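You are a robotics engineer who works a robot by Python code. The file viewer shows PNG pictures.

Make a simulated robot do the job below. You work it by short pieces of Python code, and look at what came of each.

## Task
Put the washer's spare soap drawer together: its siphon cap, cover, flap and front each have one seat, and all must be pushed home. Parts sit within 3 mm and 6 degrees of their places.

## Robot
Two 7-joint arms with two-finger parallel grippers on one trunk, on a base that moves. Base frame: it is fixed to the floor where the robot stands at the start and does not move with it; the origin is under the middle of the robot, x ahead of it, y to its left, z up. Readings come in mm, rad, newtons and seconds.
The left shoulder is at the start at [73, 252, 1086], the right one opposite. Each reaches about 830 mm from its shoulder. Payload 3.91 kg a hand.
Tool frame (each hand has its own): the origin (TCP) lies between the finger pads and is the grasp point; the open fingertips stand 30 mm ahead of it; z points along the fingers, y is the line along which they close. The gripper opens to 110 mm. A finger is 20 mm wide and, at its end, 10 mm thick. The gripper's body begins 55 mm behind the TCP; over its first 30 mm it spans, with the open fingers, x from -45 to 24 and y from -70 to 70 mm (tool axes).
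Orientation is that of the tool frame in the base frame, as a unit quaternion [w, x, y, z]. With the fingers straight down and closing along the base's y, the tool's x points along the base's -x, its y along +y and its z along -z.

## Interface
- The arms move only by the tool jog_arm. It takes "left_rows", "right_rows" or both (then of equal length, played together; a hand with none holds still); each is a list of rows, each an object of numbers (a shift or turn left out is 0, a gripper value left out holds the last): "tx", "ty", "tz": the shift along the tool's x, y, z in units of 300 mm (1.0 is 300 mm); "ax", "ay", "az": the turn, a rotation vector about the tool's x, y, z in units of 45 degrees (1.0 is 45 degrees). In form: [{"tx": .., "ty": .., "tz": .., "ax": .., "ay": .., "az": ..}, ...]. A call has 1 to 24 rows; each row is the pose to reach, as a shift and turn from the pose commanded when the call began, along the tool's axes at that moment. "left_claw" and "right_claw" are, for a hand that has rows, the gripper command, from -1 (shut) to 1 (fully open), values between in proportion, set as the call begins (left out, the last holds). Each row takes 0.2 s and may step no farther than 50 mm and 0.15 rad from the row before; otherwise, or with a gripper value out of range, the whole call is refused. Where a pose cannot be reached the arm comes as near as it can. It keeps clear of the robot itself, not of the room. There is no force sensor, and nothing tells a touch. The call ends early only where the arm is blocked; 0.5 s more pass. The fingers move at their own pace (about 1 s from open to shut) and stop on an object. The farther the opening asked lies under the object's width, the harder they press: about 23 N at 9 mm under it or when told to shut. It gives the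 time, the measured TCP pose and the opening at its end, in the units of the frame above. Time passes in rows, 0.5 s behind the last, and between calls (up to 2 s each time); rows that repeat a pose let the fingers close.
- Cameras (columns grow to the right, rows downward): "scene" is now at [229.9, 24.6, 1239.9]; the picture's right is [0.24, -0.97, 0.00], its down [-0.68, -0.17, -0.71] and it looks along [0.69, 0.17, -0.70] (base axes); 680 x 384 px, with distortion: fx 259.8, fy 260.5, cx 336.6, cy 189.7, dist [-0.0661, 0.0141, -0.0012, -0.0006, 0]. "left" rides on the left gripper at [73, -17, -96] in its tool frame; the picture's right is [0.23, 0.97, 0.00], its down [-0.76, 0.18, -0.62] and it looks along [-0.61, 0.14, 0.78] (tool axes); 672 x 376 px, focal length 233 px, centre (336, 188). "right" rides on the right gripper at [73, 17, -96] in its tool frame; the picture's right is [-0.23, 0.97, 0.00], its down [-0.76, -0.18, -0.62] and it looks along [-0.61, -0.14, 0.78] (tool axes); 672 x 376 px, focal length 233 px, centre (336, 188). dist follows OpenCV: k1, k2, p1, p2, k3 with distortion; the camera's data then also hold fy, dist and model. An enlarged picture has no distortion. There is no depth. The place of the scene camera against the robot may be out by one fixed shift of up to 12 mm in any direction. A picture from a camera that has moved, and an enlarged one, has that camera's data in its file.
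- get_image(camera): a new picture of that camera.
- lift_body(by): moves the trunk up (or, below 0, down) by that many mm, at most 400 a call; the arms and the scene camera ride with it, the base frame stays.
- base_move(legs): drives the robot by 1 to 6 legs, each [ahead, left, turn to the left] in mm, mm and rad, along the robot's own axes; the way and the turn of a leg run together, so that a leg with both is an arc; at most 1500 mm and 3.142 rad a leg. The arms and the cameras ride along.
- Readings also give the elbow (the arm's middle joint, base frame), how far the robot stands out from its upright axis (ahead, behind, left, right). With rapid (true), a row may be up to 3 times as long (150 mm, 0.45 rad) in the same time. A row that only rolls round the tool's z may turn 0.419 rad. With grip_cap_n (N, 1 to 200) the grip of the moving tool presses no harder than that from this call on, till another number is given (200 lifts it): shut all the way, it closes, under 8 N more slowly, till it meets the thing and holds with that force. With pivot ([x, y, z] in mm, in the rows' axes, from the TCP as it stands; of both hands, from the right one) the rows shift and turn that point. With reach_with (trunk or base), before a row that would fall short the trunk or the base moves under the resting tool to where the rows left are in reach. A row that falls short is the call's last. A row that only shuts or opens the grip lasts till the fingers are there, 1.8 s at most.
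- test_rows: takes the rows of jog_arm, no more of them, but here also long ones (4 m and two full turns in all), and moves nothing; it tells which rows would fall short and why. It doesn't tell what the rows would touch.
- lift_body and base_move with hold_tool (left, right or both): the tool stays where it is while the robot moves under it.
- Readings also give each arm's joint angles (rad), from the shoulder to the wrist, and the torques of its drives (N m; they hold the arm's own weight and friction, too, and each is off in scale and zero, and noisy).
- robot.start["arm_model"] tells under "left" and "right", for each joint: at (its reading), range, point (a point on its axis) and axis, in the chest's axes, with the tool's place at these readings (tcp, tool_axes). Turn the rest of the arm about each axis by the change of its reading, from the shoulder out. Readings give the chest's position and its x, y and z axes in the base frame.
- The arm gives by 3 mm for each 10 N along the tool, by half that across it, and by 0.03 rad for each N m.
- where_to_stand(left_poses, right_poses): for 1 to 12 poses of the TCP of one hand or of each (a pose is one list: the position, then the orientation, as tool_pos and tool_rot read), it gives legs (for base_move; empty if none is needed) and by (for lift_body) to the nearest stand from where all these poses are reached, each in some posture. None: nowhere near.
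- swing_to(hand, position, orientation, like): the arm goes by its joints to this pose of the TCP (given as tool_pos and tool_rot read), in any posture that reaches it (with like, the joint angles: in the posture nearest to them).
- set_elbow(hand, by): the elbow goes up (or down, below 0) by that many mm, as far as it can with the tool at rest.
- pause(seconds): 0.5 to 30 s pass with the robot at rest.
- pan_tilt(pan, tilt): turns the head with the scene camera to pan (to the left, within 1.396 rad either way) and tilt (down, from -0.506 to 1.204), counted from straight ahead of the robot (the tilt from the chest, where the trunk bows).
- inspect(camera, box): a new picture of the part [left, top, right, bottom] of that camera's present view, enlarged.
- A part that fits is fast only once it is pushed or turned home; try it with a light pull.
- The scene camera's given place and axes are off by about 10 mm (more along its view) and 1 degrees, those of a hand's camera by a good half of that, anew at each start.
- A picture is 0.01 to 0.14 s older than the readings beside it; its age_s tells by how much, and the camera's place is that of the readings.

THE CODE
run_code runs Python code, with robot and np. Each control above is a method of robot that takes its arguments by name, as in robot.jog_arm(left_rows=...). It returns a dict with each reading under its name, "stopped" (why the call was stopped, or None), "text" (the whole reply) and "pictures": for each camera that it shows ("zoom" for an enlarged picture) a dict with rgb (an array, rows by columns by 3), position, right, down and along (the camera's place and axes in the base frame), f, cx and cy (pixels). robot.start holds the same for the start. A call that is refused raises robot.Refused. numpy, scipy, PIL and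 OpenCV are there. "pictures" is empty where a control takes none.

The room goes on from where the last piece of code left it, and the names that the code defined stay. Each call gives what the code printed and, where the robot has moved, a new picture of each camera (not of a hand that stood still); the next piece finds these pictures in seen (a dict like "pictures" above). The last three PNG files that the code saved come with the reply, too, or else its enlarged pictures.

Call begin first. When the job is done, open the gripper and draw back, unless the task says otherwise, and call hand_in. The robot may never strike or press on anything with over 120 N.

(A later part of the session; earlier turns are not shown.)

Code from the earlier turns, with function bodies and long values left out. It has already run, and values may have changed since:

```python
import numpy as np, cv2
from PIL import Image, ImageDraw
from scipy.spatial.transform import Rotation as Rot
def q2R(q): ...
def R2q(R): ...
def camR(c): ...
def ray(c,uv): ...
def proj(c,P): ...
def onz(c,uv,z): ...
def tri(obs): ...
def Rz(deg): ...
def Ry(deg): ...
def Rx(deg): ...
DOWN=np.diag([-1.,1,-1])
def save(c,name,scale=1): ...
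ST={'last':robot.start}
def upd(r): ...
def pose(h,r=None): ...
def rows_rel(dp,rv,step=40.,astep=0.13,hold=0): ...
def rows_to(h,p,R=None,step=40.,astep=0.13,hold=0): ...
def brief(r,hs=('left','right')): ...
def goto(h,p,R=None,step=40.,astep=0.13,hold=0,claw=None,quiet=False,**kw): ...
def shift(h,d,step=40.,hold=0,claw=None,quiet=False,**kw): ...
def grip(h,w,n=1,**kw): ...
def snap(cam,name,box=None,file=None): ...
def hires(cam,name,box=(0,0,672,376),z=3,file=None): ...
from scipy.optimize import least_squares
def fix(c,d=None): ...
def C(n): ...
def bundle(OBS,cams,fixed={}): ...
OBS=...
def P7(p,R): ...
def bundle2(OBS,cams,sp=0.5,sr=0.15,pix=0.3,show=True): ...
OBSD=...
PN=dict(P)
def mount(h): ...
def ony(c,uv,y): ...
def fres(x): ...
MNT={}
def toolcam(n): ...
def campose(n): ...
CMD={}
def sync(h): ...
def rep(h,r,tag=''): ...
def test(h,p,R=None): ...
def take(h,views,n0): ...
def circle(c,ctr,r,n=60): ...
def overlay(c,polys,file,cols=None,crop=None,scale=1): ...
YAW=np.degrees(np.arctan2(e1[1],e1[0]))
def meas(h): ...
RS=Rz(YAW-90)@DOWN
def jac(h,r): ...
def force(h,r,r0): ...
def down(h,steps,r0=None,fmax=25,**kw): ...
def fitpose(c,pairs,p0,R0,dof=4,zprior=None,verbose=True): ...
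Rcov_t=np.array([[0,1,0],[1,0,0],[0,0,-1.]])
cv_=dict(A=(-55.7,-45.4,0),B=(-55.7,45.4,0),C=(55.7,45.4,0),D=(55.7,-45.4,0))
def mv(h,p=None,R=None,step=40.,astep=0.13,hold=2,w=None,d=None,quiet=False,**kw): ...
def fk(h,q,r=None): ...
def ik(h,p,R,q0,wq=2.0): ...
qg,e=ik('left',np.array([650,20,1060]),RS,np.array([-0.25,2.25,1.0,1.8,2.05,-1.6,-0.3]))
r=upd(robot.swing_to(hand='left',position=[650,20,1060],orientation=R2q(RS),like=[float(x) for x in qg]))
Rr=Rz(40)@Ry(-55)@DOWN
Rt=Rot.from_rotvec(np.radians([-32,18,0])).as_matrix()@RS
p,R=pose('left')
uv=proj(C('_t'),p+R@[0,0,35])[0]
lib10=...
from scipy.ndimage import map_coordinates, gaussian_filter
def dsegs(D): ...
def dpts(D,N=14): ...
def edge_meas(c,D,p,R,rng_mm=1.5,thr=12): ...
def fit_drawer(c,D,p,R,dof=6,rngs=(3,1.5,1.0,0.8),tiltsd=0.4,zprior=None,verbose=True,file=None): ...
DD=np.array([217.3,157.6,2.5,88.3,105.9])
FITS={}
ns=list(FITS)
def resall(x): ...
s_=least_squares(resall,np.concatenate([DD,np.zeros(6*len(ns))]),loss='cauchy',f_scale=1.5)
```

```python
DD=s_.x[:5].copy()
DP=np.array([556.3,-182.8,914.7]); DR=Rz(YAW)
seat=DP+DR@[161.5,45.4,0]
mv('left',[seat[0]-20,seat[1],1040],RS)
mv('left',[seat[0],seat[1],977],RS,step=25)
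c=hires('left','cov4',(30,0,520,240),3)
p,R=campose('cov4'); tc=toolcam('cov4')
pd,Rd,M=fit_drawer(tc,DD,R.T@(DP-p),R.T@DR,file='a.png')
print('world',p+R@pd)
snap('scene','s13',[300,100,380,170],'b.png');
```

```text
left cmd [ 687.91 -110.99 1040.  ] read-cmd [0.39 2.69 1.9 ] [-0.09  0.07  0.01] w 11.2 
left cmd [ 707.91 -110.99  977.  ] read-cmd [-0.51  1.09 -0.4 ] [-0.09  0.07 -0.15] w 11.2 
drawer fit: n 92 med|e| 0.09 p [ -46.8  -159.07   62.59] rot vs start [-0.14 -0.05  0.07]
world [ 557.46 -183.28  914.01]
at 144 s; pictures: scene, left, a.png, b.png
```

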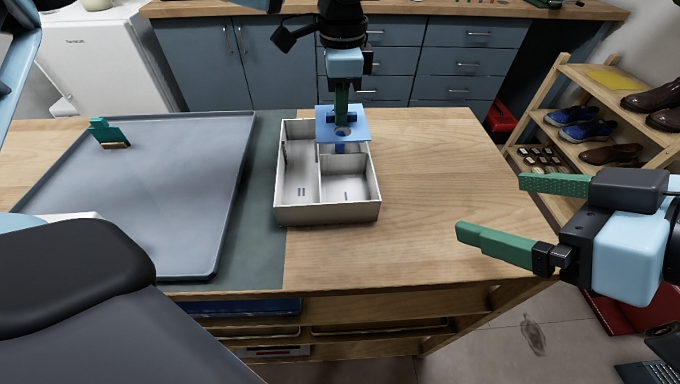

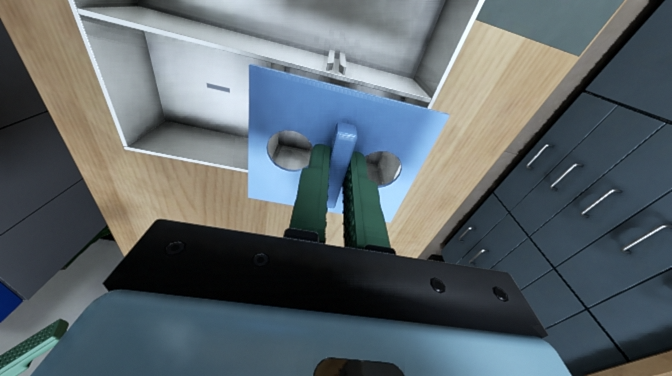

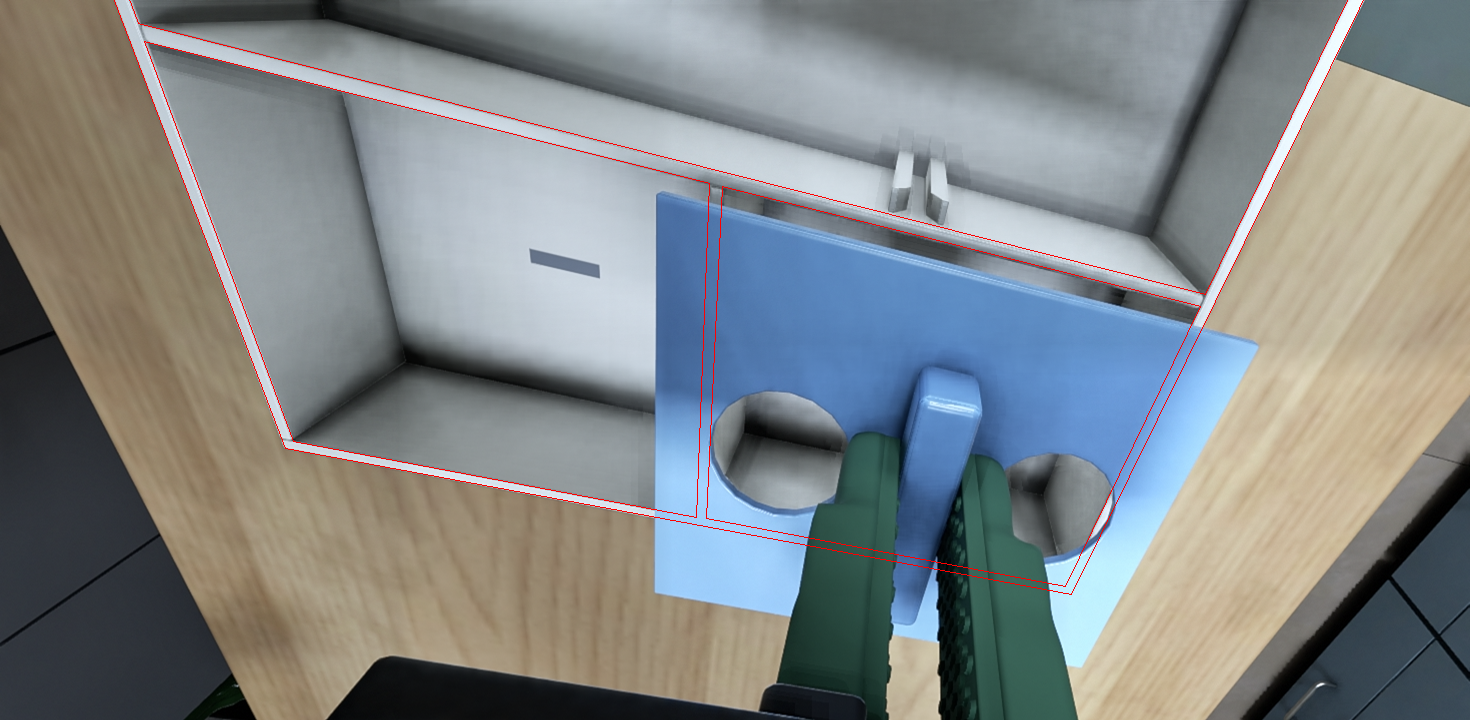

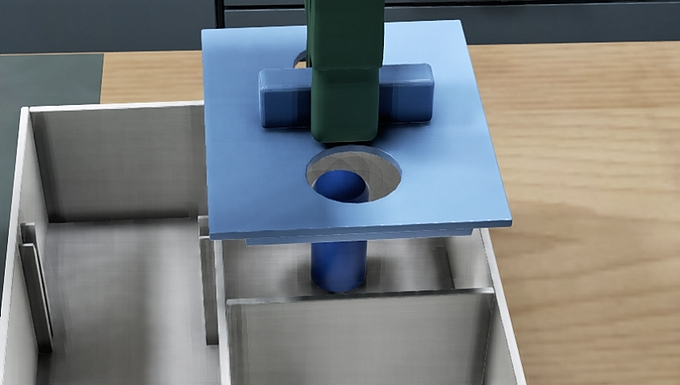

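```python
pc,Rc=fitpose(tc,[(cv_['B'],(657,196)),(cv_['C'],(1259,346)),(cv_['A'],(655,592)),(cv_['D'],(1082,668))],[0,0,32],Rcov_t)
pc6,Rc6=fitpose(tc,[(cv_['B'],(657,196)),(cv_['C'],(1259,346)),(cv_['A'],(655,592)),(cv_['D'],(1082,668))],[0,0,32],Rcov_t,dof=6)
def rel(pd,Rd,pseat,pc,Rc):
    # part origin relative to its seat, in drawer axes; and its turn
    return Rd.T@(pc-pd)-np.array(pseat), np.degrees(Rot.from_matrix(Rd.T@Rc).as_rotvec())
off,rv=rel(pd,Rd,[161.5,45.4,2.5],pc,Rc); print('offset',off,'turn',rv)
mv('left',p=CMD['left'][0]-DR@[off[0],off[1],0],R=Rz(-rv[2])@CMD['left'][1])
mv('left',d=[0,0,-(off[2]-12)],step=8)
c=hires('left','cov5',(30,0,520,240),3)
p,R=campose('cov5'); tc=toolcam('cov5')
pd,Rd,M=fit_drawer(tc,DD,R.T@(DP-p),R.T@DR,file='a.png'); print('world',p+R@pd)
off,rv=rel(pd,Rd,[161.5,45.4,2.5],pc,Rc); print('offset',off,'turn',rv)
snap('scene','s14',[300,100,380,170],'b.png');
c=snap('right','_t'); uv=proj(C('_t'),seat)[0]; print(uv)
c=hires('right','covR',(int(uv[0]-56),int(uv[1]-31),int(uv[0]+56),int(uv[1]+31)),6); Image.fromarray(c['rgb'][::-1,::-1]).save('c.png')
```

```text
fit [-0.51  0.13 32.29] rot [-0.09] res px [-0.6 -0.5  0.5  0.7  1.1  0.7 -1.  -1. ]
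fit [-0.55  0.06 32.38] rot [-0.01 -0.3  -0.29] res px [-0.3 -0.7 -0.1  0.2  1.2  0.7 -0.7  0.1]
offset [-2.07  0.32 27.5 ] turn [ 0.03  0.12 -0.28]
left cmd [ 710.01 -110.96  977.  ] read-cmd [-0.11 -0.14 -0.6 ] [-0.26  0.22  0.05] w 11.2 
left cmd [ 710.01 -110.96  961.5 ] read-cmd [-1.31  1.46 -0.7 ] [-0.18  0.15  0.05] w 11.2 
drawer fit: n 93 med|e| 0.15 p [ -46.18 -160.4    47.21] rot vs start [-0.32 -0.79  0.83]
world [ 557.83 -183.93  914.19]
offset [-0.42 -1.02 10.18] turn [ 0.22  0.86 -0.52]
[356.   124.71]
at 146 s; pictures: scene, left, a.png, b.png, c.png
```

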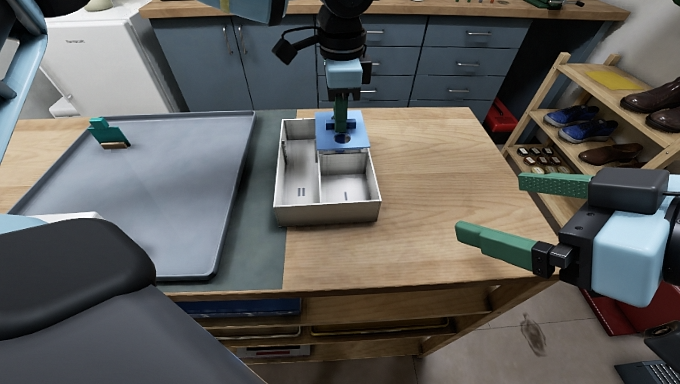

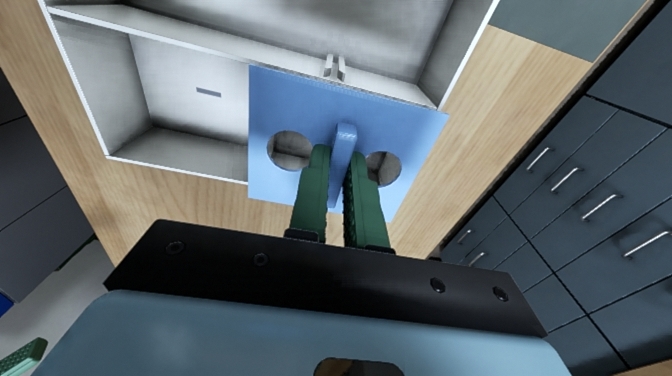

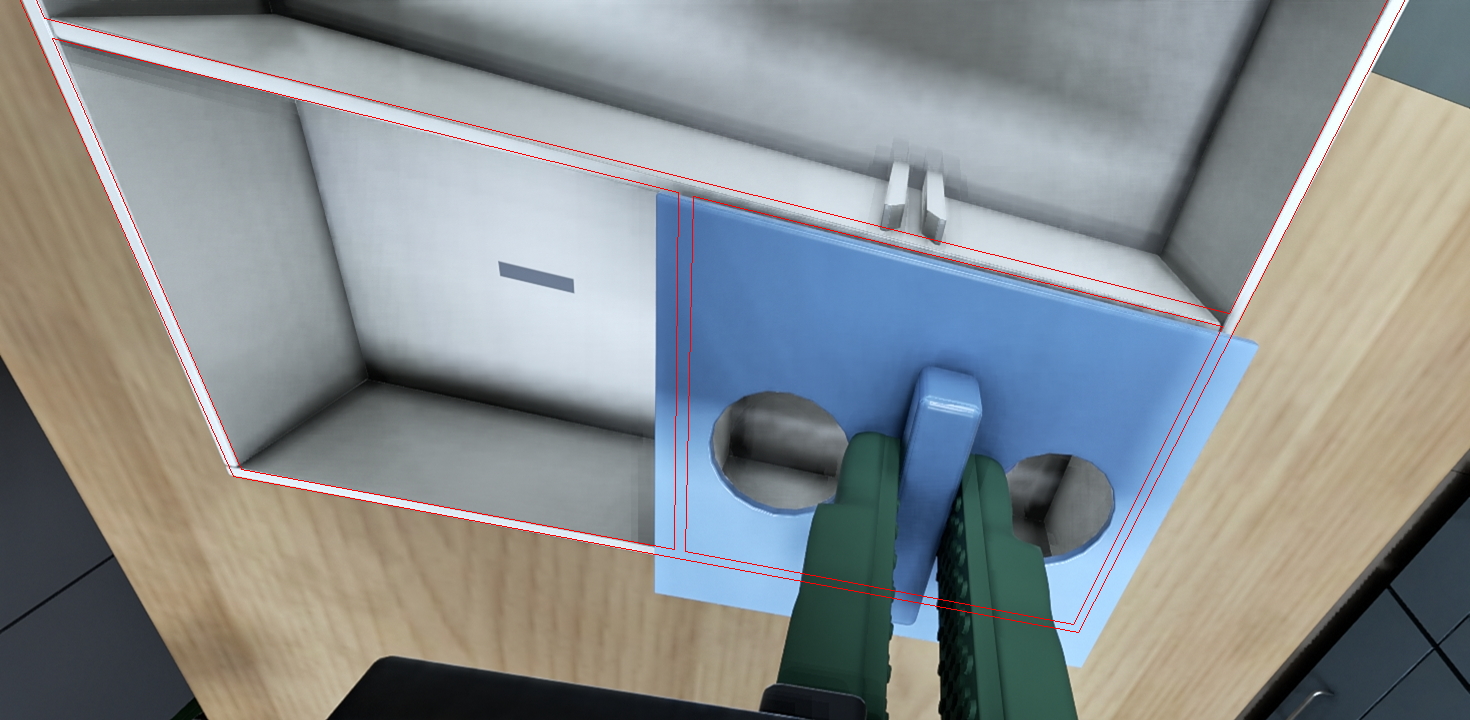

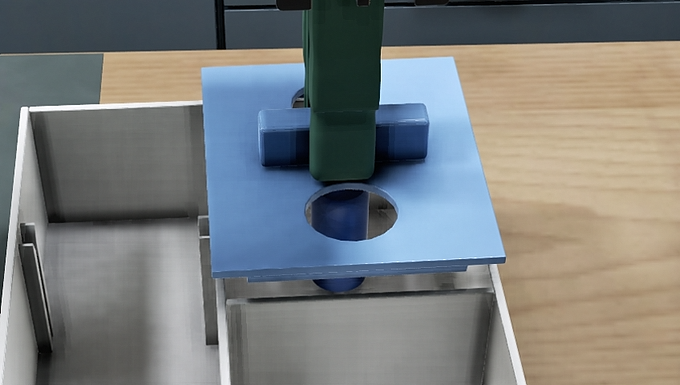

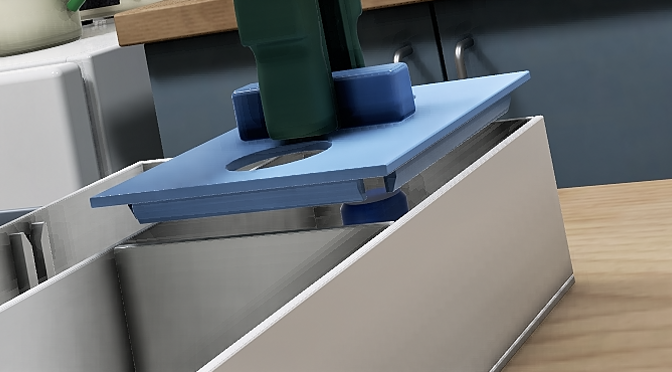

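```python
DP=np.array([557.2,-183.1,914.2])
pd,Rd=fitpose(tc,[((0,0,0),(229,474)),((DD[2],DD[3],0),(56,40)),((DD[2],DD[3]+DD[2],0),(48,21)),((DD[0]-DD[2],DD[3],0),(1222,331))],R.T@(DP-p),R.T@DR)
print(rel(pd,Rd,[161.5,45.4,2.5],pc,Rc))
pd,Rd,M=fit_drawer(tc,DD,pd,Rd,rngs=(1.0,0.8,0.6),tiltsd=0.05,file='a.png'); print('world',p+R@pd)
off,rv=rel(pd,Rd,[161.5,45.4,2.5],pc,Rc); print('offset',off,'turn',rv)
# scene cross-check
s=C('s14')
ps,Rs=fitpose(s,[((0,DD[1],0),(0,0))][:0]+[((DD[0],DD[1],0),(21,107)),((DD[4],DD[3],0),(226,303)),((DD[4],DD[2],0),(493,291))],DP,DR)
pcs,Rcs=fitpose(s,[(cv_['B'],(211,272)),(cv_['A'],(506,257)),(cv_['C'],(201,67)),(cv_['D'],(453,56))],ps+Rs@[161.5,45.4,14.5],Rs,zprior=(ps[2]+14.5,0.05))
print(rel(ps,Rs,[161.5,45.4,2.5],pcs,Rcs))
```

```text
fit [ -45.96 -160.2    46.99] rot [0.32] res px [ 4.5  2.7 -0.4 -0.8 -1.2 -2.  -1.8  1.2]
(array([-1.21,  0.25, 11.93]), array([-0.11,  0.07, -0.02]))
drawer fit: n 90 med|e| 0.19 p [ -46.04 -159.82   46.67] rot vs start [-0.01 -0.    0.34]
world [ 558.37 -183.69  914.72]
offset [-1.31 -0.63 11.61] turn [-0.1   0.07 -0.36]
fit [ 547.48 -190.04  926.64] rot [-1.11] res px [ 0.9  1.3 -2.2 -0.   1.4 -1.1]
fit [ 698.76 -120.26  941.14] rot [0.57] res px [-0.5 -0.7  0.1 -1.6 -0.3  1.8  0.8  1.2  0.1]
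(array([-1.53,  1.15, 12.  ]), array([0.  , 0.  , 0.57]))
at 146 s; pictures: a.png
```

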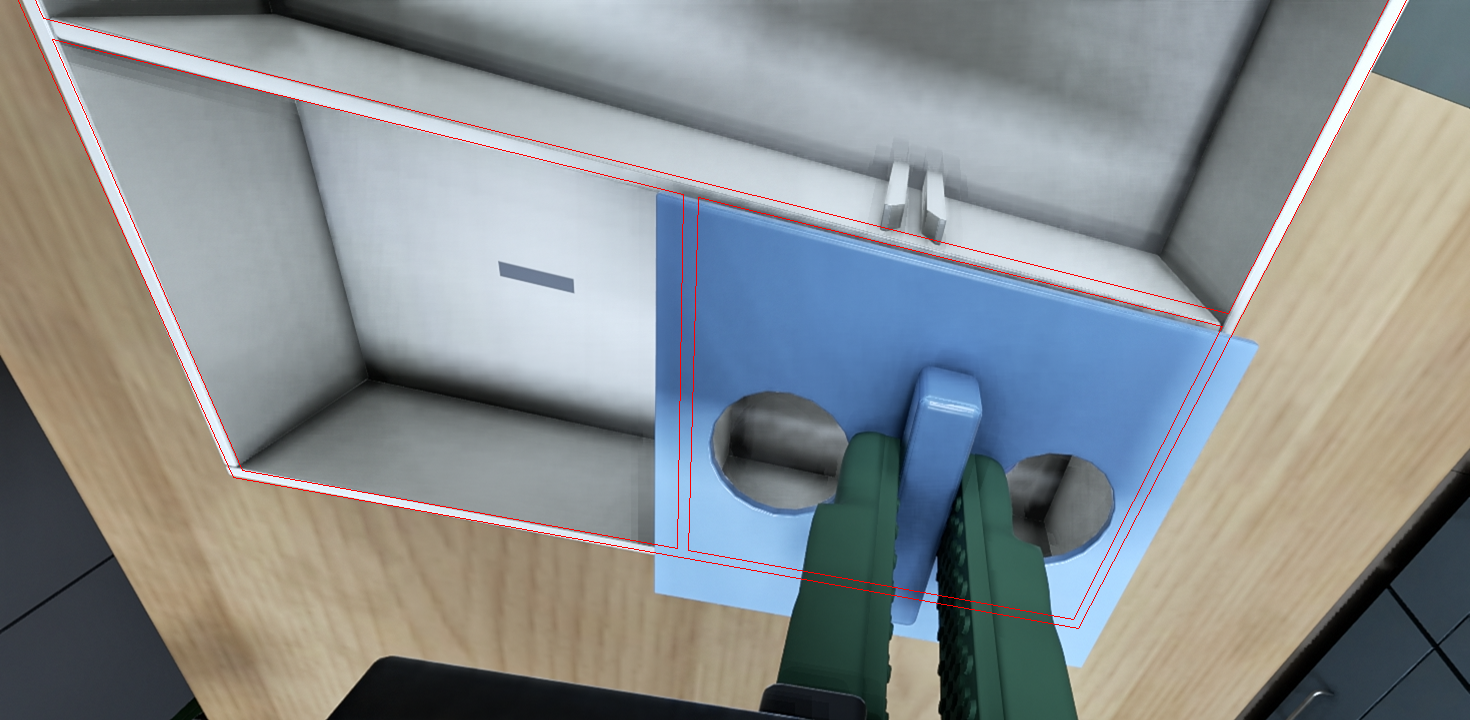

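```python
mv('left',d=DR@[1.2,-0.5,0])
r0=down('left',[1,1,2,2,2,2,2,2,2],fmax=8)
c=hires('right','covR',(int(uv[0]-56),int(uv[1]-31),int(uv[0]+56),int(uv[1]+31)),6); Image.fromarray(c['rgb'][::-1,::-1]).save('c.png')
snap('scene','s15',[300,100,380,170],'b.png');
```

```text
left cmd [ 711.28 -111.25  961.5 ] read-cmd [-0.08  0.65 -1.1 ] [-0.26  0.22  0.05] w 11.2 
cmd z 960.5 read [ 711.1 -109.7  958.3] err [-0.18  1.55 -2.2 ] rot [-0.26  0.22  0.05] F [-0. -0. -0.] w 11.2
cmd z 959.5 read [ 711.4 -110.1  959. ] err [ 0.12  1.15 -0.5 ] rot [-0.25  0.06  0.05] F [-0.6   0.4   1.83] w 11.2
cmd z 957.5 read [ 713.  -109.8  957. ] err [ 1.72  1.45 -0.5 ] rot [-0.26  0.22  0.05] F [-0.6   0.39  1.43] w 11.2
cmd z 955.5 read [ 711.7 -111.1  955.1] err [ 0.42  0.15 -0.4 ] rot [-0.24 -0.1   0.05] F [-0.85  0.7   3.51] w 11.2
cmd z 953.5 read [ 711.5 -111.2  954.7] err [0.22 0.05 1.2 ] rot [-0.31 -0.19  0.05] F [-0.07  0.04  4.12] w 11.2
cmd z 951.5 read [ 710.7 -111.3  954.6] err [-0.58 -0.05  3.1 ] rot [-0.19 -0.59 -0.02] F [-0.29 -0.67  6.8 ] w 11.3
cmd z 949.5 read [ 711.1 -110.2  953.1] err [-0.18  1.05  3.6 ] rot [-0.02 -0.73  0.05] F [ 0.36 -1.29  7.7 ] w 11.3
cmd z 947.5 read [ 712.1 -109.   952.5] err [0.82 2.25 5.  ] rot [ 0.16 -0.88  0.14] F [-0.84  0.73  9.74] w 11.5
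force limit
at 151 s; pictures: scene, left, c.png, b.png
```

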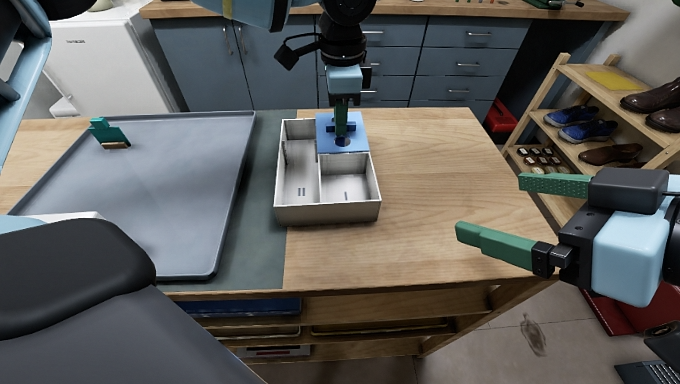

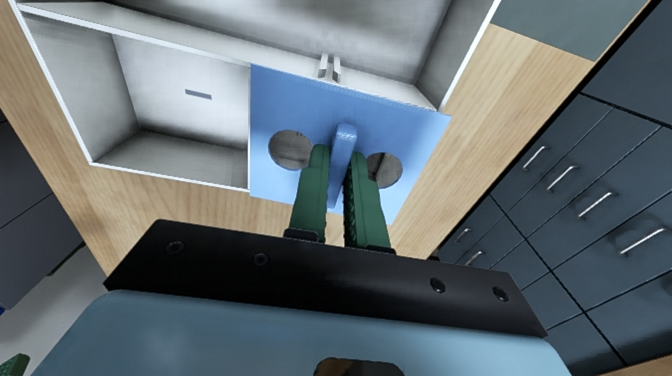

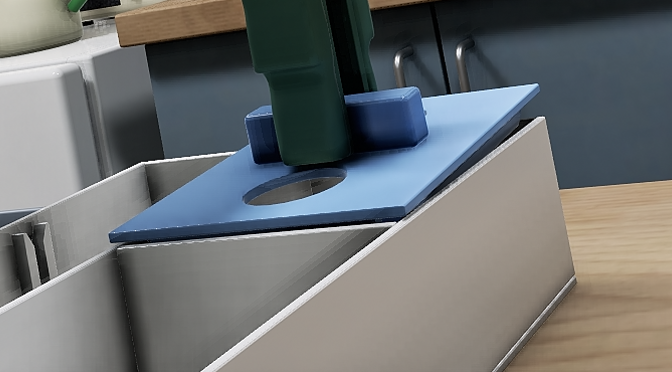

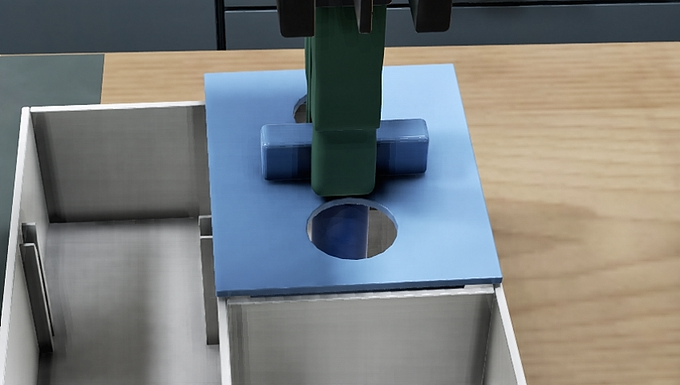

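```python
down('left',[-4,-4,-2],r0=r0,fmax=99)
mv('left',d=DR@[-1.7,0,0])
def sideR(file,pt,z=6):
    c=snap('right','_t'); uv=proj(C('_t'),pt)[0]; w,h=336/z,188/z
    c=hires('right','_R',(int(uv[0]-w),int(uv[1]-h),int(uv[0]+w),int(uv[1]+h)),z); Image.fromarray(c['rgb'][::-1,::-1]).save(file)
sideR('a.png',seat)
down('left',[2,2,2,2,2],r0=r0,fmax=7)
sideR('c.png',seat)
snap('scene','s16',[300,100,380,170],'b.png');
```

```text
cmd z 951.5 read [ 711.1 -109.4  953.4] err [-0.18  1.85  1.9 ] rot [-0.06 -0.25 -0.11] F [0.18 0.29 3.9 ] w 11.4
cmd z 955.5 read [ 711.2 -110.2  955.6] err [-0.08  1.05  0.1 ] rot [-0.18  0.15  0.14] F [-0.16 -0.33  0.26] w 11.2
cmd z 957.5 read [ 712.  -109.2  957.4] err [ 0.72  2.05 -0.1 ] rot [-0.25  0.06  0.14] F [-0.19 -0.16  0.65] w 11.2
left cmd [ 709.6  -111.53  957.5 ] read-cmd [1.2  2.63 0.7 ] [-0.25  0.06  0.14] w 11.2 
cmd z 955.5 read [ 710.1 -108.8  955.6] err [0.5  2.73 0.1 ] rot [-0.25  0.06  0.14] F [-0.66  0.52  1.94] w 11.2
cmd z 953.5 read [ 710.5 -110.4  952.9] err [ 0.9   1.13 -0.6 ] rot [-0.18  0.15  0.14] F [-0.58  0.35  1.78] w 11.2
cmd z 951.5 read [ 710.1 -110.3  950.6] err [ 0.5   1.23 -0.9 ] rot [-0.25  0.06  0.05] F [-0.36 -0.91  2.  ] w 11.2
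cmd z 949.5 read [ 709.  -110.5  948.9] err [-0.6   1.03 -0.6 ] rot [-0.1   0.24  0.14] F [-0.83 -0.28  1.57] w 11.1
cmd z 947.5 read [ 708.9 -110.5  948.9] err [-0.7   1.03  1.4 ] rot [-0.18  0.15  0.21] F [-0.32  0.21  3.83] w 11.1
at 156 s; pictures: scene, left, a.png, c.png, b.png
```

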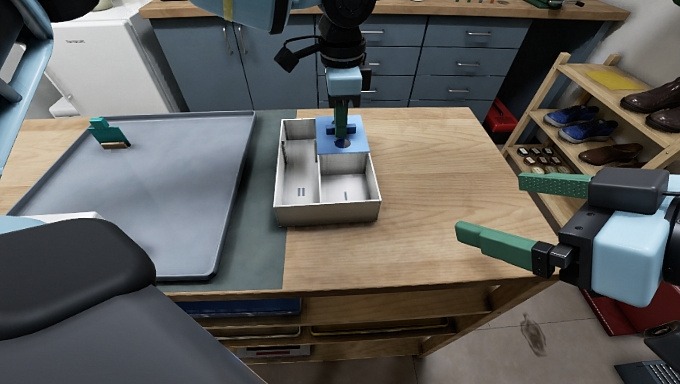

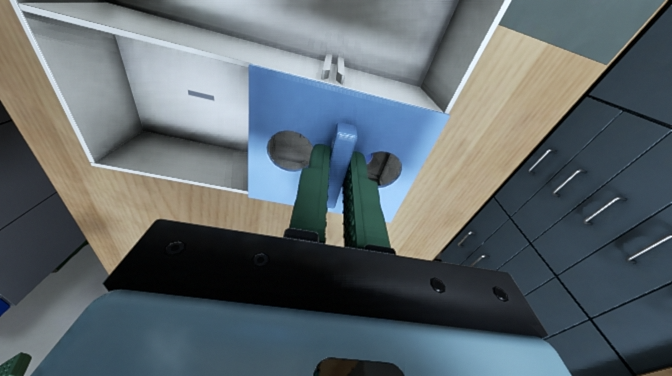

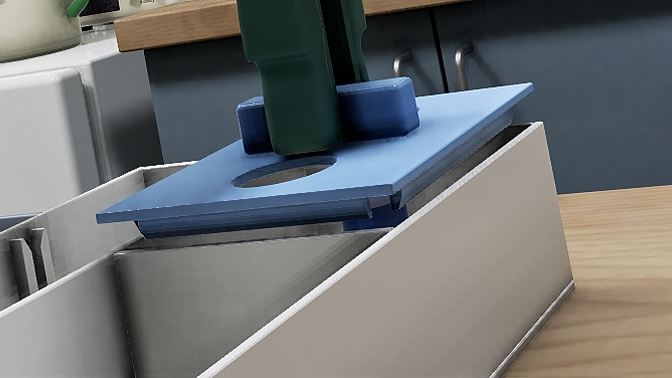

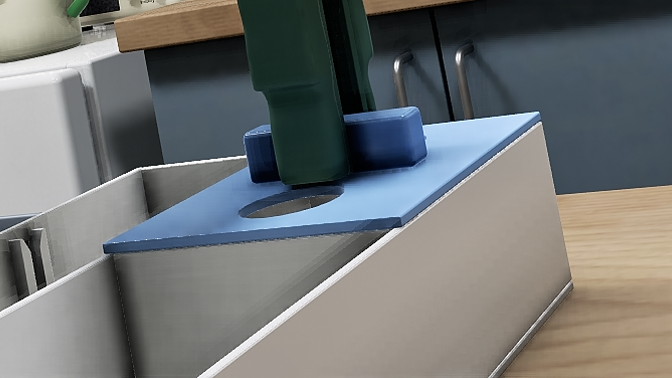

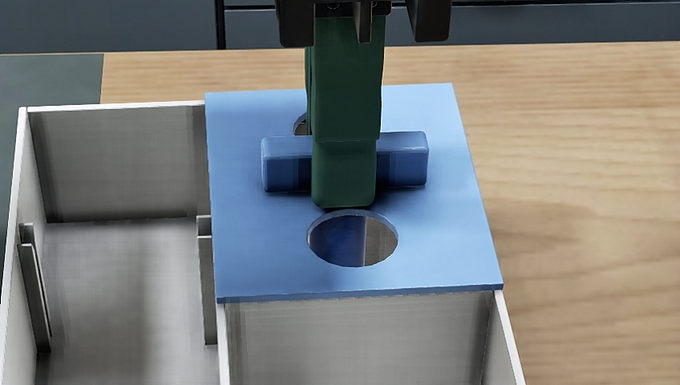

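```python
down('left',[3,3,3,2,2],r0=r0,fmax=24)
sideR('a.png',seat)
z=CMD['left'][0][2]
down('left',[-(949.5-z)/2,-(949.5-z)/2],r0=r0,fmax=99)
c=hires('left','cov6',(0,0,520,240),3,file='b.png')
down('left',[-2,-1.5],r0=r0,fmax=99)
sideR('c.png',seat)
```

```text
cmd z 944.5 read [ 708.9 -110.5  948.9] err [-0.7   1.03  4.4 ] rot [-0.25  0.06  0.14] F [ 0.21 -1.02  7.93] w 11.1
cmd z 941.5 read [ 708.8 -110.5  948.9] err [-0.8   1.03  7.4 ] rot [-0.09  0.07  0.05] F [-0.48  1.87 13.19] w 11.1
cmd z 938.5 read [ 708.8 -110.5  948.9] err [-0.8   1.03 10.4 ] rot [-0.24 -0.1   0.05] F [-0.18  1.27 17.53] w 11.1
cmd z 936.5 read [ 708.7 -110.5  948.8] err [-0.9   1.03 12.3 ] rot [-0.29 -0.35  0.05] F [-0.57  1.86 20.9 ] w 11.1
cmd z 934.5 read [ 708.7 -110.5  948.7] err [-0.9   1.03 14.2 ] rot [-0.37 -0.44  0.05] F [-1.34  3.43 26.32] w 11.2
force limit
cmd z 942.0 read [ 708.7 -110.5  948.6] err [-0.9   1.03  6.6 ] rot [-0.46 -0.36  0.05] F [-0.43  0.61 12.62] w 11.1
cmd z 949.5 read [ 711.  -108.9  948.1] err [ 1.4   2.63 -1.4 ] rot [-0.4  -0.12  0.21] F [ 0.29 -0.67 -0.45] w 11.1
cmd z 951.5 read [ 710.4 -109.8  948.4] err [ 0.8   1.73 -3.1 ] rot [-0.31 -0.19  0.21] F [ 0.31 -0.23 -1.58] w 11.1
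cmd z 953.0 read [ 710.4 -109.4  950.9] err [ 0.8   2.13 -2.1 ] rot [-0.31 -0.19  0.21] F [-0.    0.29 -0.73] w 11.1
at 162 s; pictures: scene, left, a.png, b.png, c.png
```

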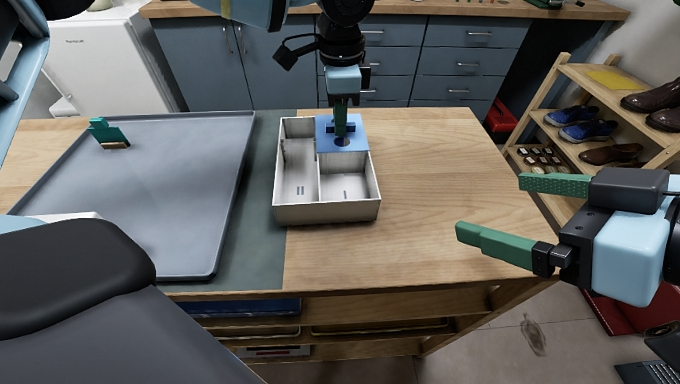

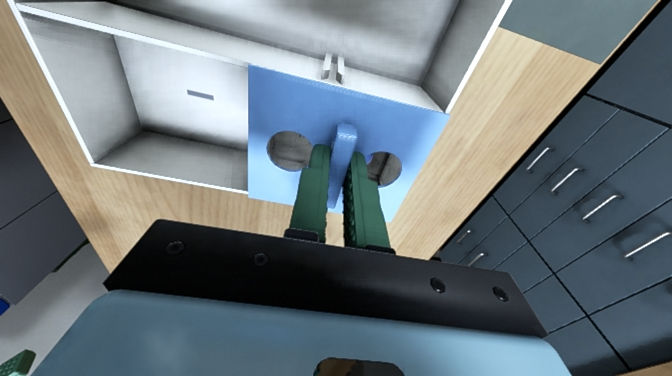

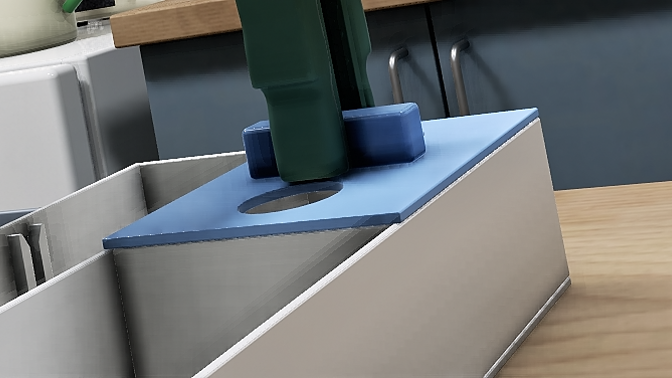

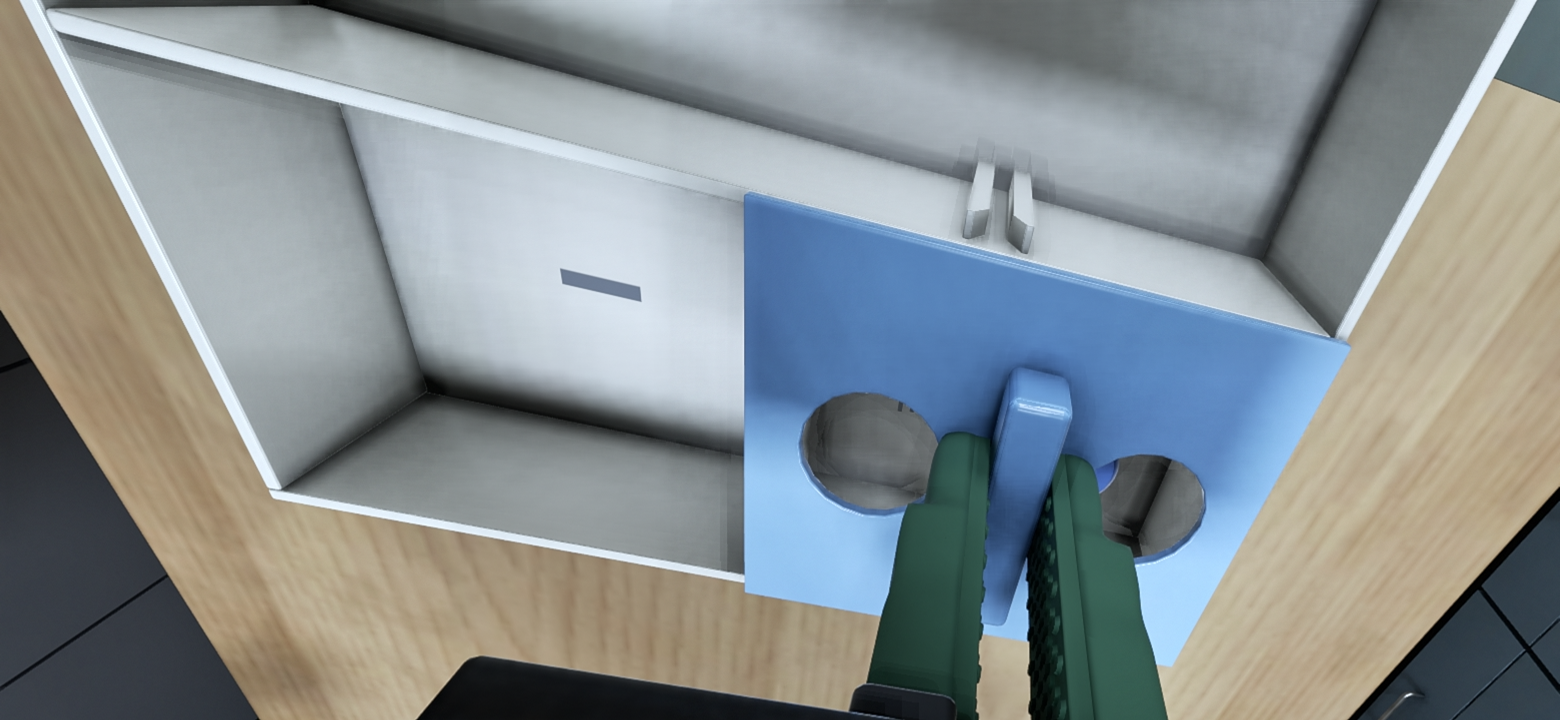

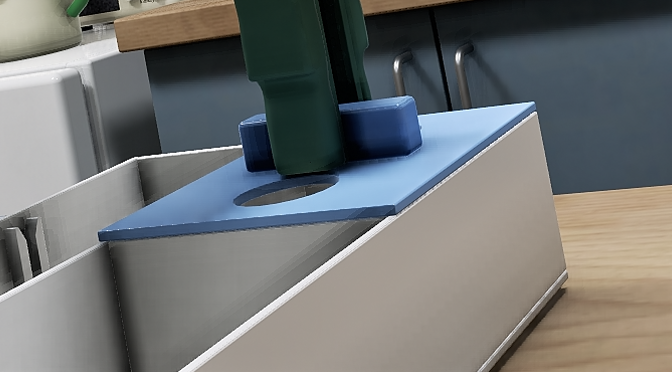

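```python
down('left',[2,2.5],r0=r0,fmax=9)
mv('left',w=32,hold=4)
mv('left',d=[0,0,30],step=15)
p,R=campose('cov6'); tc=toolcam('cov6')
pd,Rd=fitpose(tc,[((0,0,0),(272,498)),((DD[2],DD[3],0),(56,29)),((DD[2],DD[3]+DD[2],0),(46,10)),((DD[0]-DD[2],DD[3]+DD[2],0),(1335,337))],R.T@(DP-p),R.T@DR)
pc,Rc=fitpose(tc,[(cv_['B'],(744,196)),(cv_['C'],(1351,347)),(cv_['A'],(745,592)),(cv_['D'],(1172,667))],[0,0,32],Rcov_t)
print(rel(pd,Rd,[161.5,45.4,2.5],pc,Rc))
slot=DP+DR@[154,123,0]
mv('left',[slot[0],slot[1],1000],RS,w=60)
c=hires('left','l18h',(120,0,520,220),3,file='a.png')
```

```text
cmd z 951.0 read [ 710.9 -108.9  949.5] err [ 1.3   2.63 -1.5 ] rot [-0.31 -0.19  0.21] F [ 0.18  0.2  -0.56] w 11.1
cmd z 948.5 read [ 709.5 -109.5  948.9] err [-0.1   2.03  0.4 ] rot [-0.48 -0.04  0.05] F [-0.99  0.21  1.39] w 11.1
left cmd [ 709.6  -111.53  948.5 ] read-cmd [ 0.2   2.03 -0.9 ] [-0.16 -0.01  0.05] w 31.8 
left cmd [ 709.6  -111.53  978.5 ] read-cmd [-0.2   2.63 -0.3 ] [-0.16 -0.01  0.05] w 31.8 
fit [ -44.67 -161.54   35.26] rot [0.05] res px [ 3.2 -0.  -0.2  1.4 -1.3 -2.1 -0.8  1. ]
fit [-0.35  0.03 31.84] rot [-0.03] res px [ 0.7 -0.8 -0.7 -0.7  0.3  1.6 -0.6  0.6]
(array([-0.14, -0.26,  0.54]), array([-0.36,  0.03,  0.26]))
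left cmd [ 688.42  -36.04 1000.  ] read-cmd [2.08 1.14 0.4 ] [-0.19  0.31 -0.24] w 59.9
at 166 s; pictures: scene, left, a.png
```

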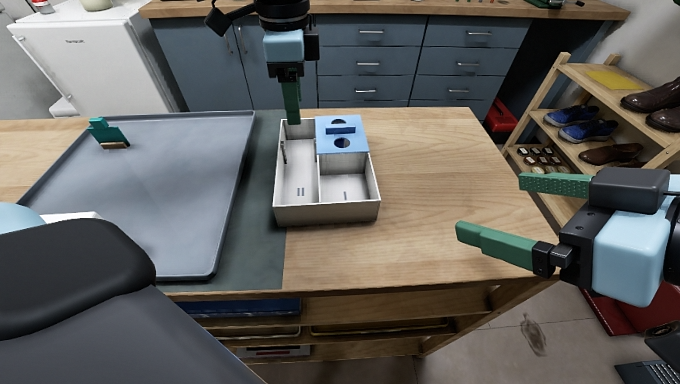

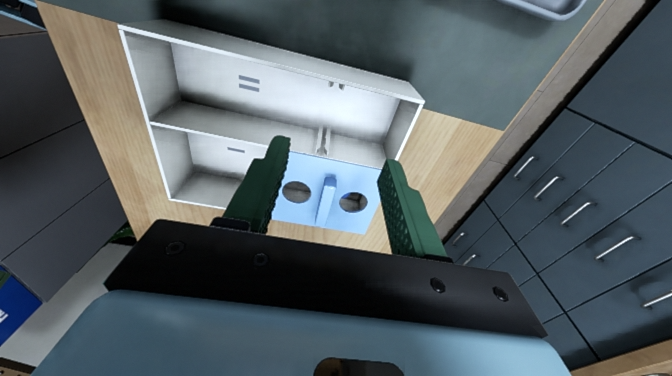

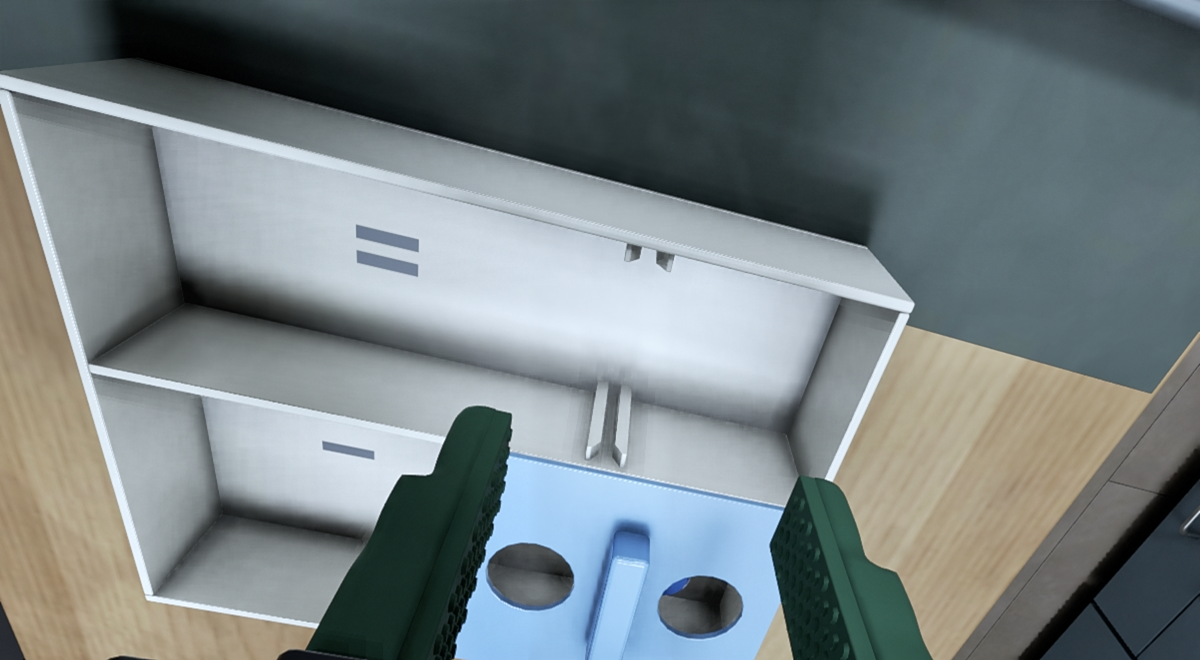

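```python
c=C('l18h'); p18,R18,M=fit_drawer(c,DD,DP,DR,tiltsd=0.15)
def dcam(c,p,R):
    o=dict(c); o['position']=R.T@(c['position']-p)
    for k in ['right','down','along']: o[k]=R.T@c[k]
    return o
d18=dcam(c,p18,R18)
d11=dcam(*FITS['l11h'][:3]); d8=dcam(*FITS['l8h'][:3]); d9=dcam(*FITS['l9h'][:3]); d4=dcam(*FITS['r4h'][:3])
d6=dcam(toolcam('cov6'),pd,Rd)
print('front rib top, at divider',tri([(d6,(966,238)),(d18,(588,459)),(d4,(648,136))]))
print('rear rib top, at divider',tri([(d6,(1028,253)),(d18,(622,467)),(d4,(689,118))]))
print('rib foot inner',onz(d18,(608,381),-51),onz(d18,(620,384),-51))
print(ST['last']['left_joint angles'])
# flap rough
print(tri([(C('l2h'),(470,390)),(C('l3h'),(728,182))]))
print(tri([(C('l2h'),(411,366)),(C('l3h'),(682,242))]),tri([(C('l2h'),(524,374)),(C('l3h'),(743,80))]))
```

```text
drawer fit: n 116 med|e| 0.09 p [ 555.98 -181.65  914.25] rot vs start [-0.2   0.01  0.14]
front rib top, at divider (array([142.92,  90.95,  -3.19]), [0.31, 0.17, 0.25])
rear rib top, at divider (array([153.87,  90.8 ,  -3.27]), [0.34, 0.19, 0.18])
rib foot inner [145.45  95.89 -51.  ] [149.83  95.76 -51.  ]
[-0.302, 2.243, 0.937, 1.747, 1.99, -1.466, -0.246]
(array([688.41, 367.82, 930.09]), [0.21, 0.21])
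(array([692.31, 336.77, 913.8 ]), [0.04, 0.04]) (array([682.69, 398.73, 914.23]), [0.14, 0.14])
at 166 s; pictures: none, as the robot has not moved
```

```python
RF=Rz(8.8-90)@DOWN
mv('left',[700,160,1010],RF)
print(ST['last']['left_joint angles'])
take('left',[([688,368,1000],RF,(250,60,430,200),5),([688,368,1000],Rz(8.8)@DOWN,(250,60,430,200),5)],19)
print(ST['last']['left_joint angles'])
```

```text
left cmd [ 700.  160. 1010.] read-cmd [ 1.3  2.6 -1.9] [0.06 0.25 0.12] w 59.9 
[-0.023, 1.756, 0.815, 1.768, 1.777, -1.77, -0.604]
left cmd [ 688.  368. 1000.] read-cmd [-1.4  0.7 -0.4] [0.06 0.25 0.12] w 59.9 
  pic-cmd [-3.45 -0.14  0.83]
left cmd [ 688.  368. 1000.] read-cmd [ 0.3  2.  -0.4] [-0.13  0.22  0.03] w 59.9 
  pic-cmd [ 0.13  2.04 -0.5 ]
[-0.237, 1.405, 1.232, 1.503, 1.41, -2.014, 0.38]
at 173 s; pictures: scene, left, v0.png, v1.png
```

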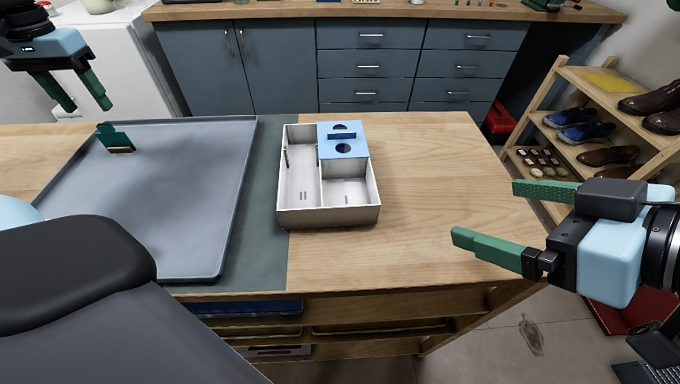

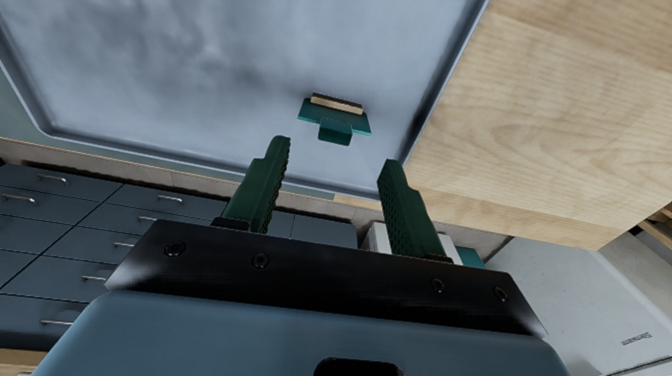

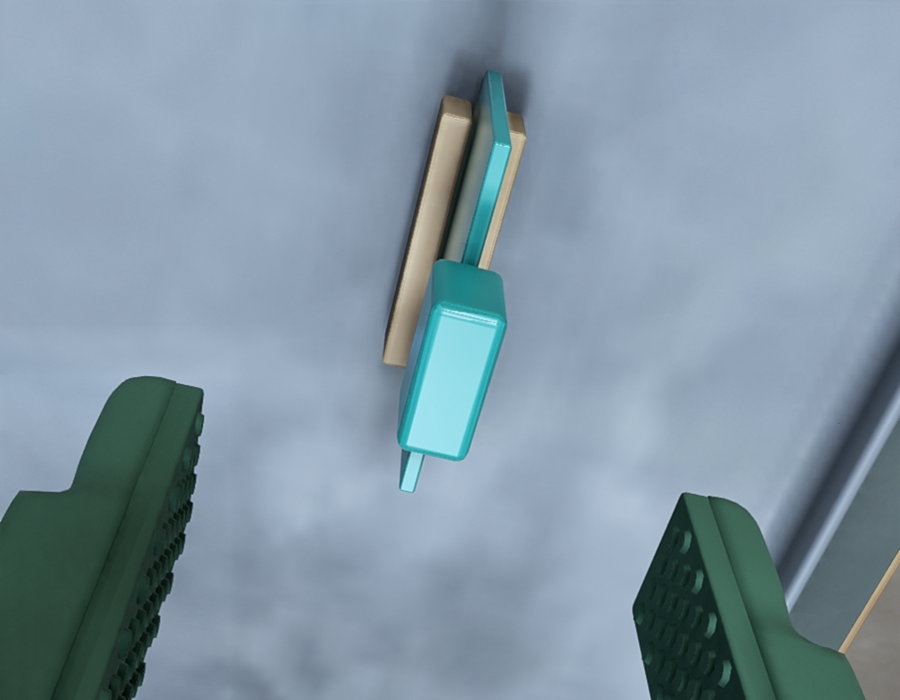

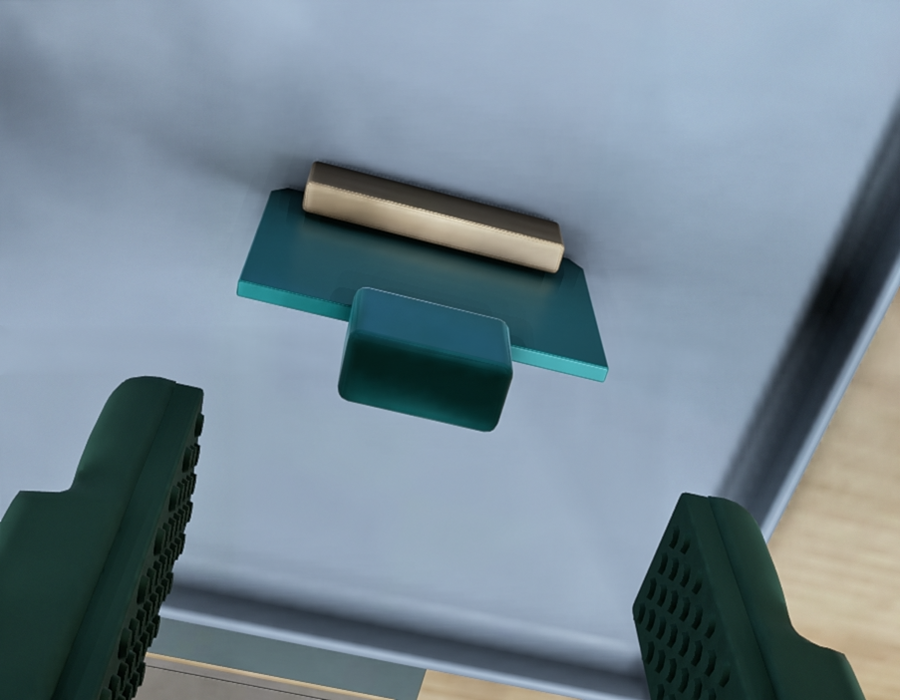

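```python
a,b=C('l19h'),C('l20h')
K={}
for k,u1,u2 in [('tL',(503,147),(606,374)),('tR',(407.5,491),(238,288)),('knob',(452,384),(424,378)),('bL',(488,73),(582,267)),('kLf',(436,305),(513,372)),('kLb',(508,320),(495,433)),('kRb',(464,462),(337,397))]:
    K[k],e=tri([(a,u1),(b,u2)]); print(k,K[k],e)
vv=K['tL']-K['tR']; print(np.linalg.norm(vv),np.degrees(np.arctan2(vv[1],vv[0]))-90)
flYaw=np.degrees(np.arctan2(vv[1],vv[0]))-90; mid=(K['tL']+K['tR'])/2
for k in K: print(k,Rz(flYaw).T@(K[k]-mid))
```

```text
tL [682.62 399.42 915.27] [0.1, 0.1]
tR [691.58 337.84 915.11] [0.32, 0.32]
knob [687.32 368.46 932.14] [0.06, 0.06]
bL [681.52 399.03 870.  ] [0.08, 0.08]
kLf [680.01 380.15 934.56] [0.27, 0.27]
kLb [690.72 381.93 934.08] [0.21, 0.21]
kRb [694.39 357.09 933.6 ] [0.33, 0.33]
62.22654057181689 8.278529339350158
tL [ 0.   31.11  0.08]
tR [  0.   -31.11  -0.08]
knob [ 0.19 -0.2  16.95]
bL [ -1.14  30.89 -45.19]
kLf [-5.36 12.42 19.37]
kLb [ 5.5  12.64 18.89]
kRb [  5.55 -12.46  18.41]
at 173 s; pictures: none, as the robot has not moved
```

```python
knob=K['knob'].copy(); RF=Rz(flYaw-90)@DOWN
mv('left',[knob[0],knob[1]-1,975],RF,w=34)
p,R=meas('left'); print(p, ST['last']['left_joint angles'])
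c=hires('left','fp1',(270,80,410,210),5,file='a.png')
```

```text
left cmd [687.32 367.46 975.  ] read-cmd [ 0.88  1.24 -0.8 ] [ 0.14  0.34 -0.17] w 34.0 
[687.06 368.9  974.38] [-0.243, 1.368, 1.168, 1.536, 1.4, -1.955, -1.194]
at 176 s; pictures: scene, left, a.png
```

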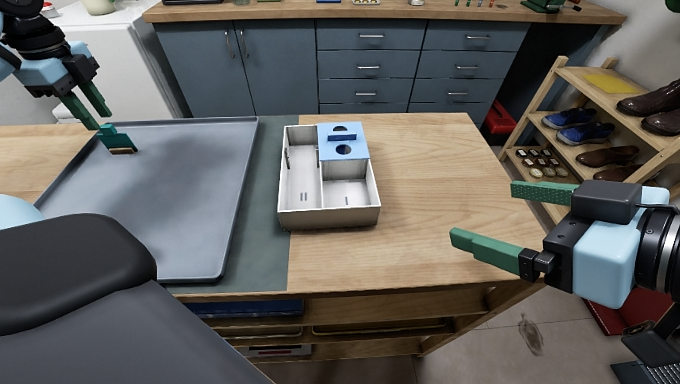

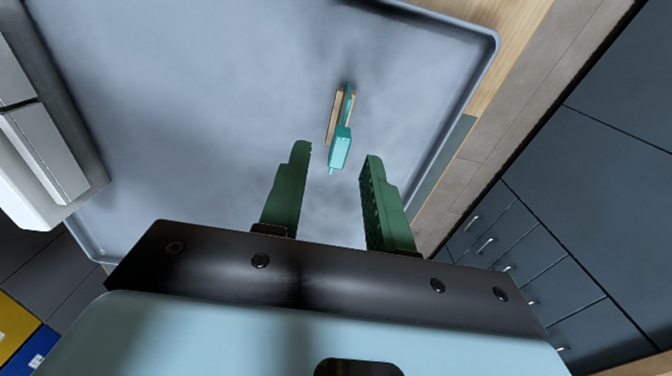

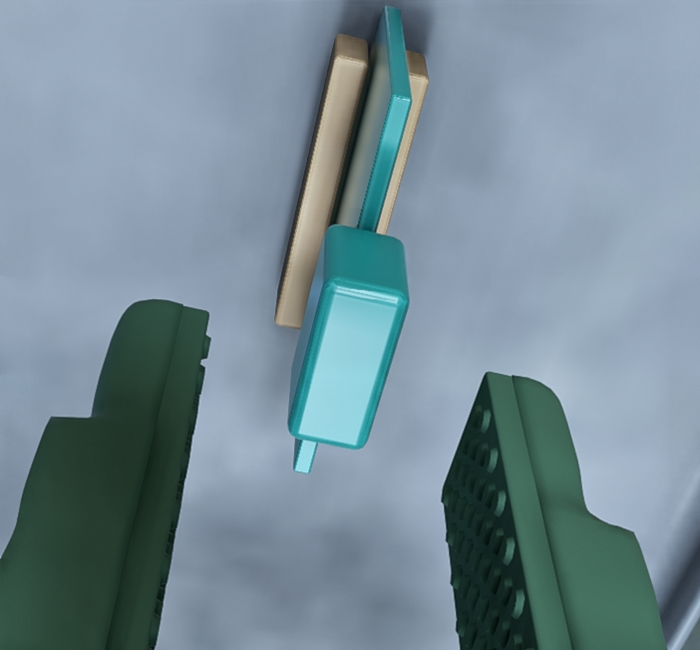

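```python
tc=toolcam('fp1')
pf,Rf=fitpose(tc,[((0,31.1,0),(402,98)),((0,-31.1,0),(301,471)),((0.3,0,17),(346,368))],[0,0,59],Rcov_t)
R0=CMD['left'][1]
mv('left',d=R0@np.array([pf[0],pf[1]-0.4,0]))
mv('left',d=[0,0,-(pf[2]-29)],step=12)
c=hires('left','fp2',(270,90,410,220),5,file='a.png')
```

```text
fit [ 1.07  1.82 58.86] rot [-0.13] res px [-0.6  0.7 -0.9  2.1  1.4 -2.5]
left cmd [688.57 368.72 975.  ] read-cmd [ 1.13  0.98 -0.4 ] [ 0.06  0.25 -0.  ] w 34.0 
left cmd [688.57 368.72 945.14] read-cmd [ 1.23  0.38 -1.84] [ 0.06  0.25 -0.  ] w 34.0
at 178 s; pictures: scene, left, a.png
```

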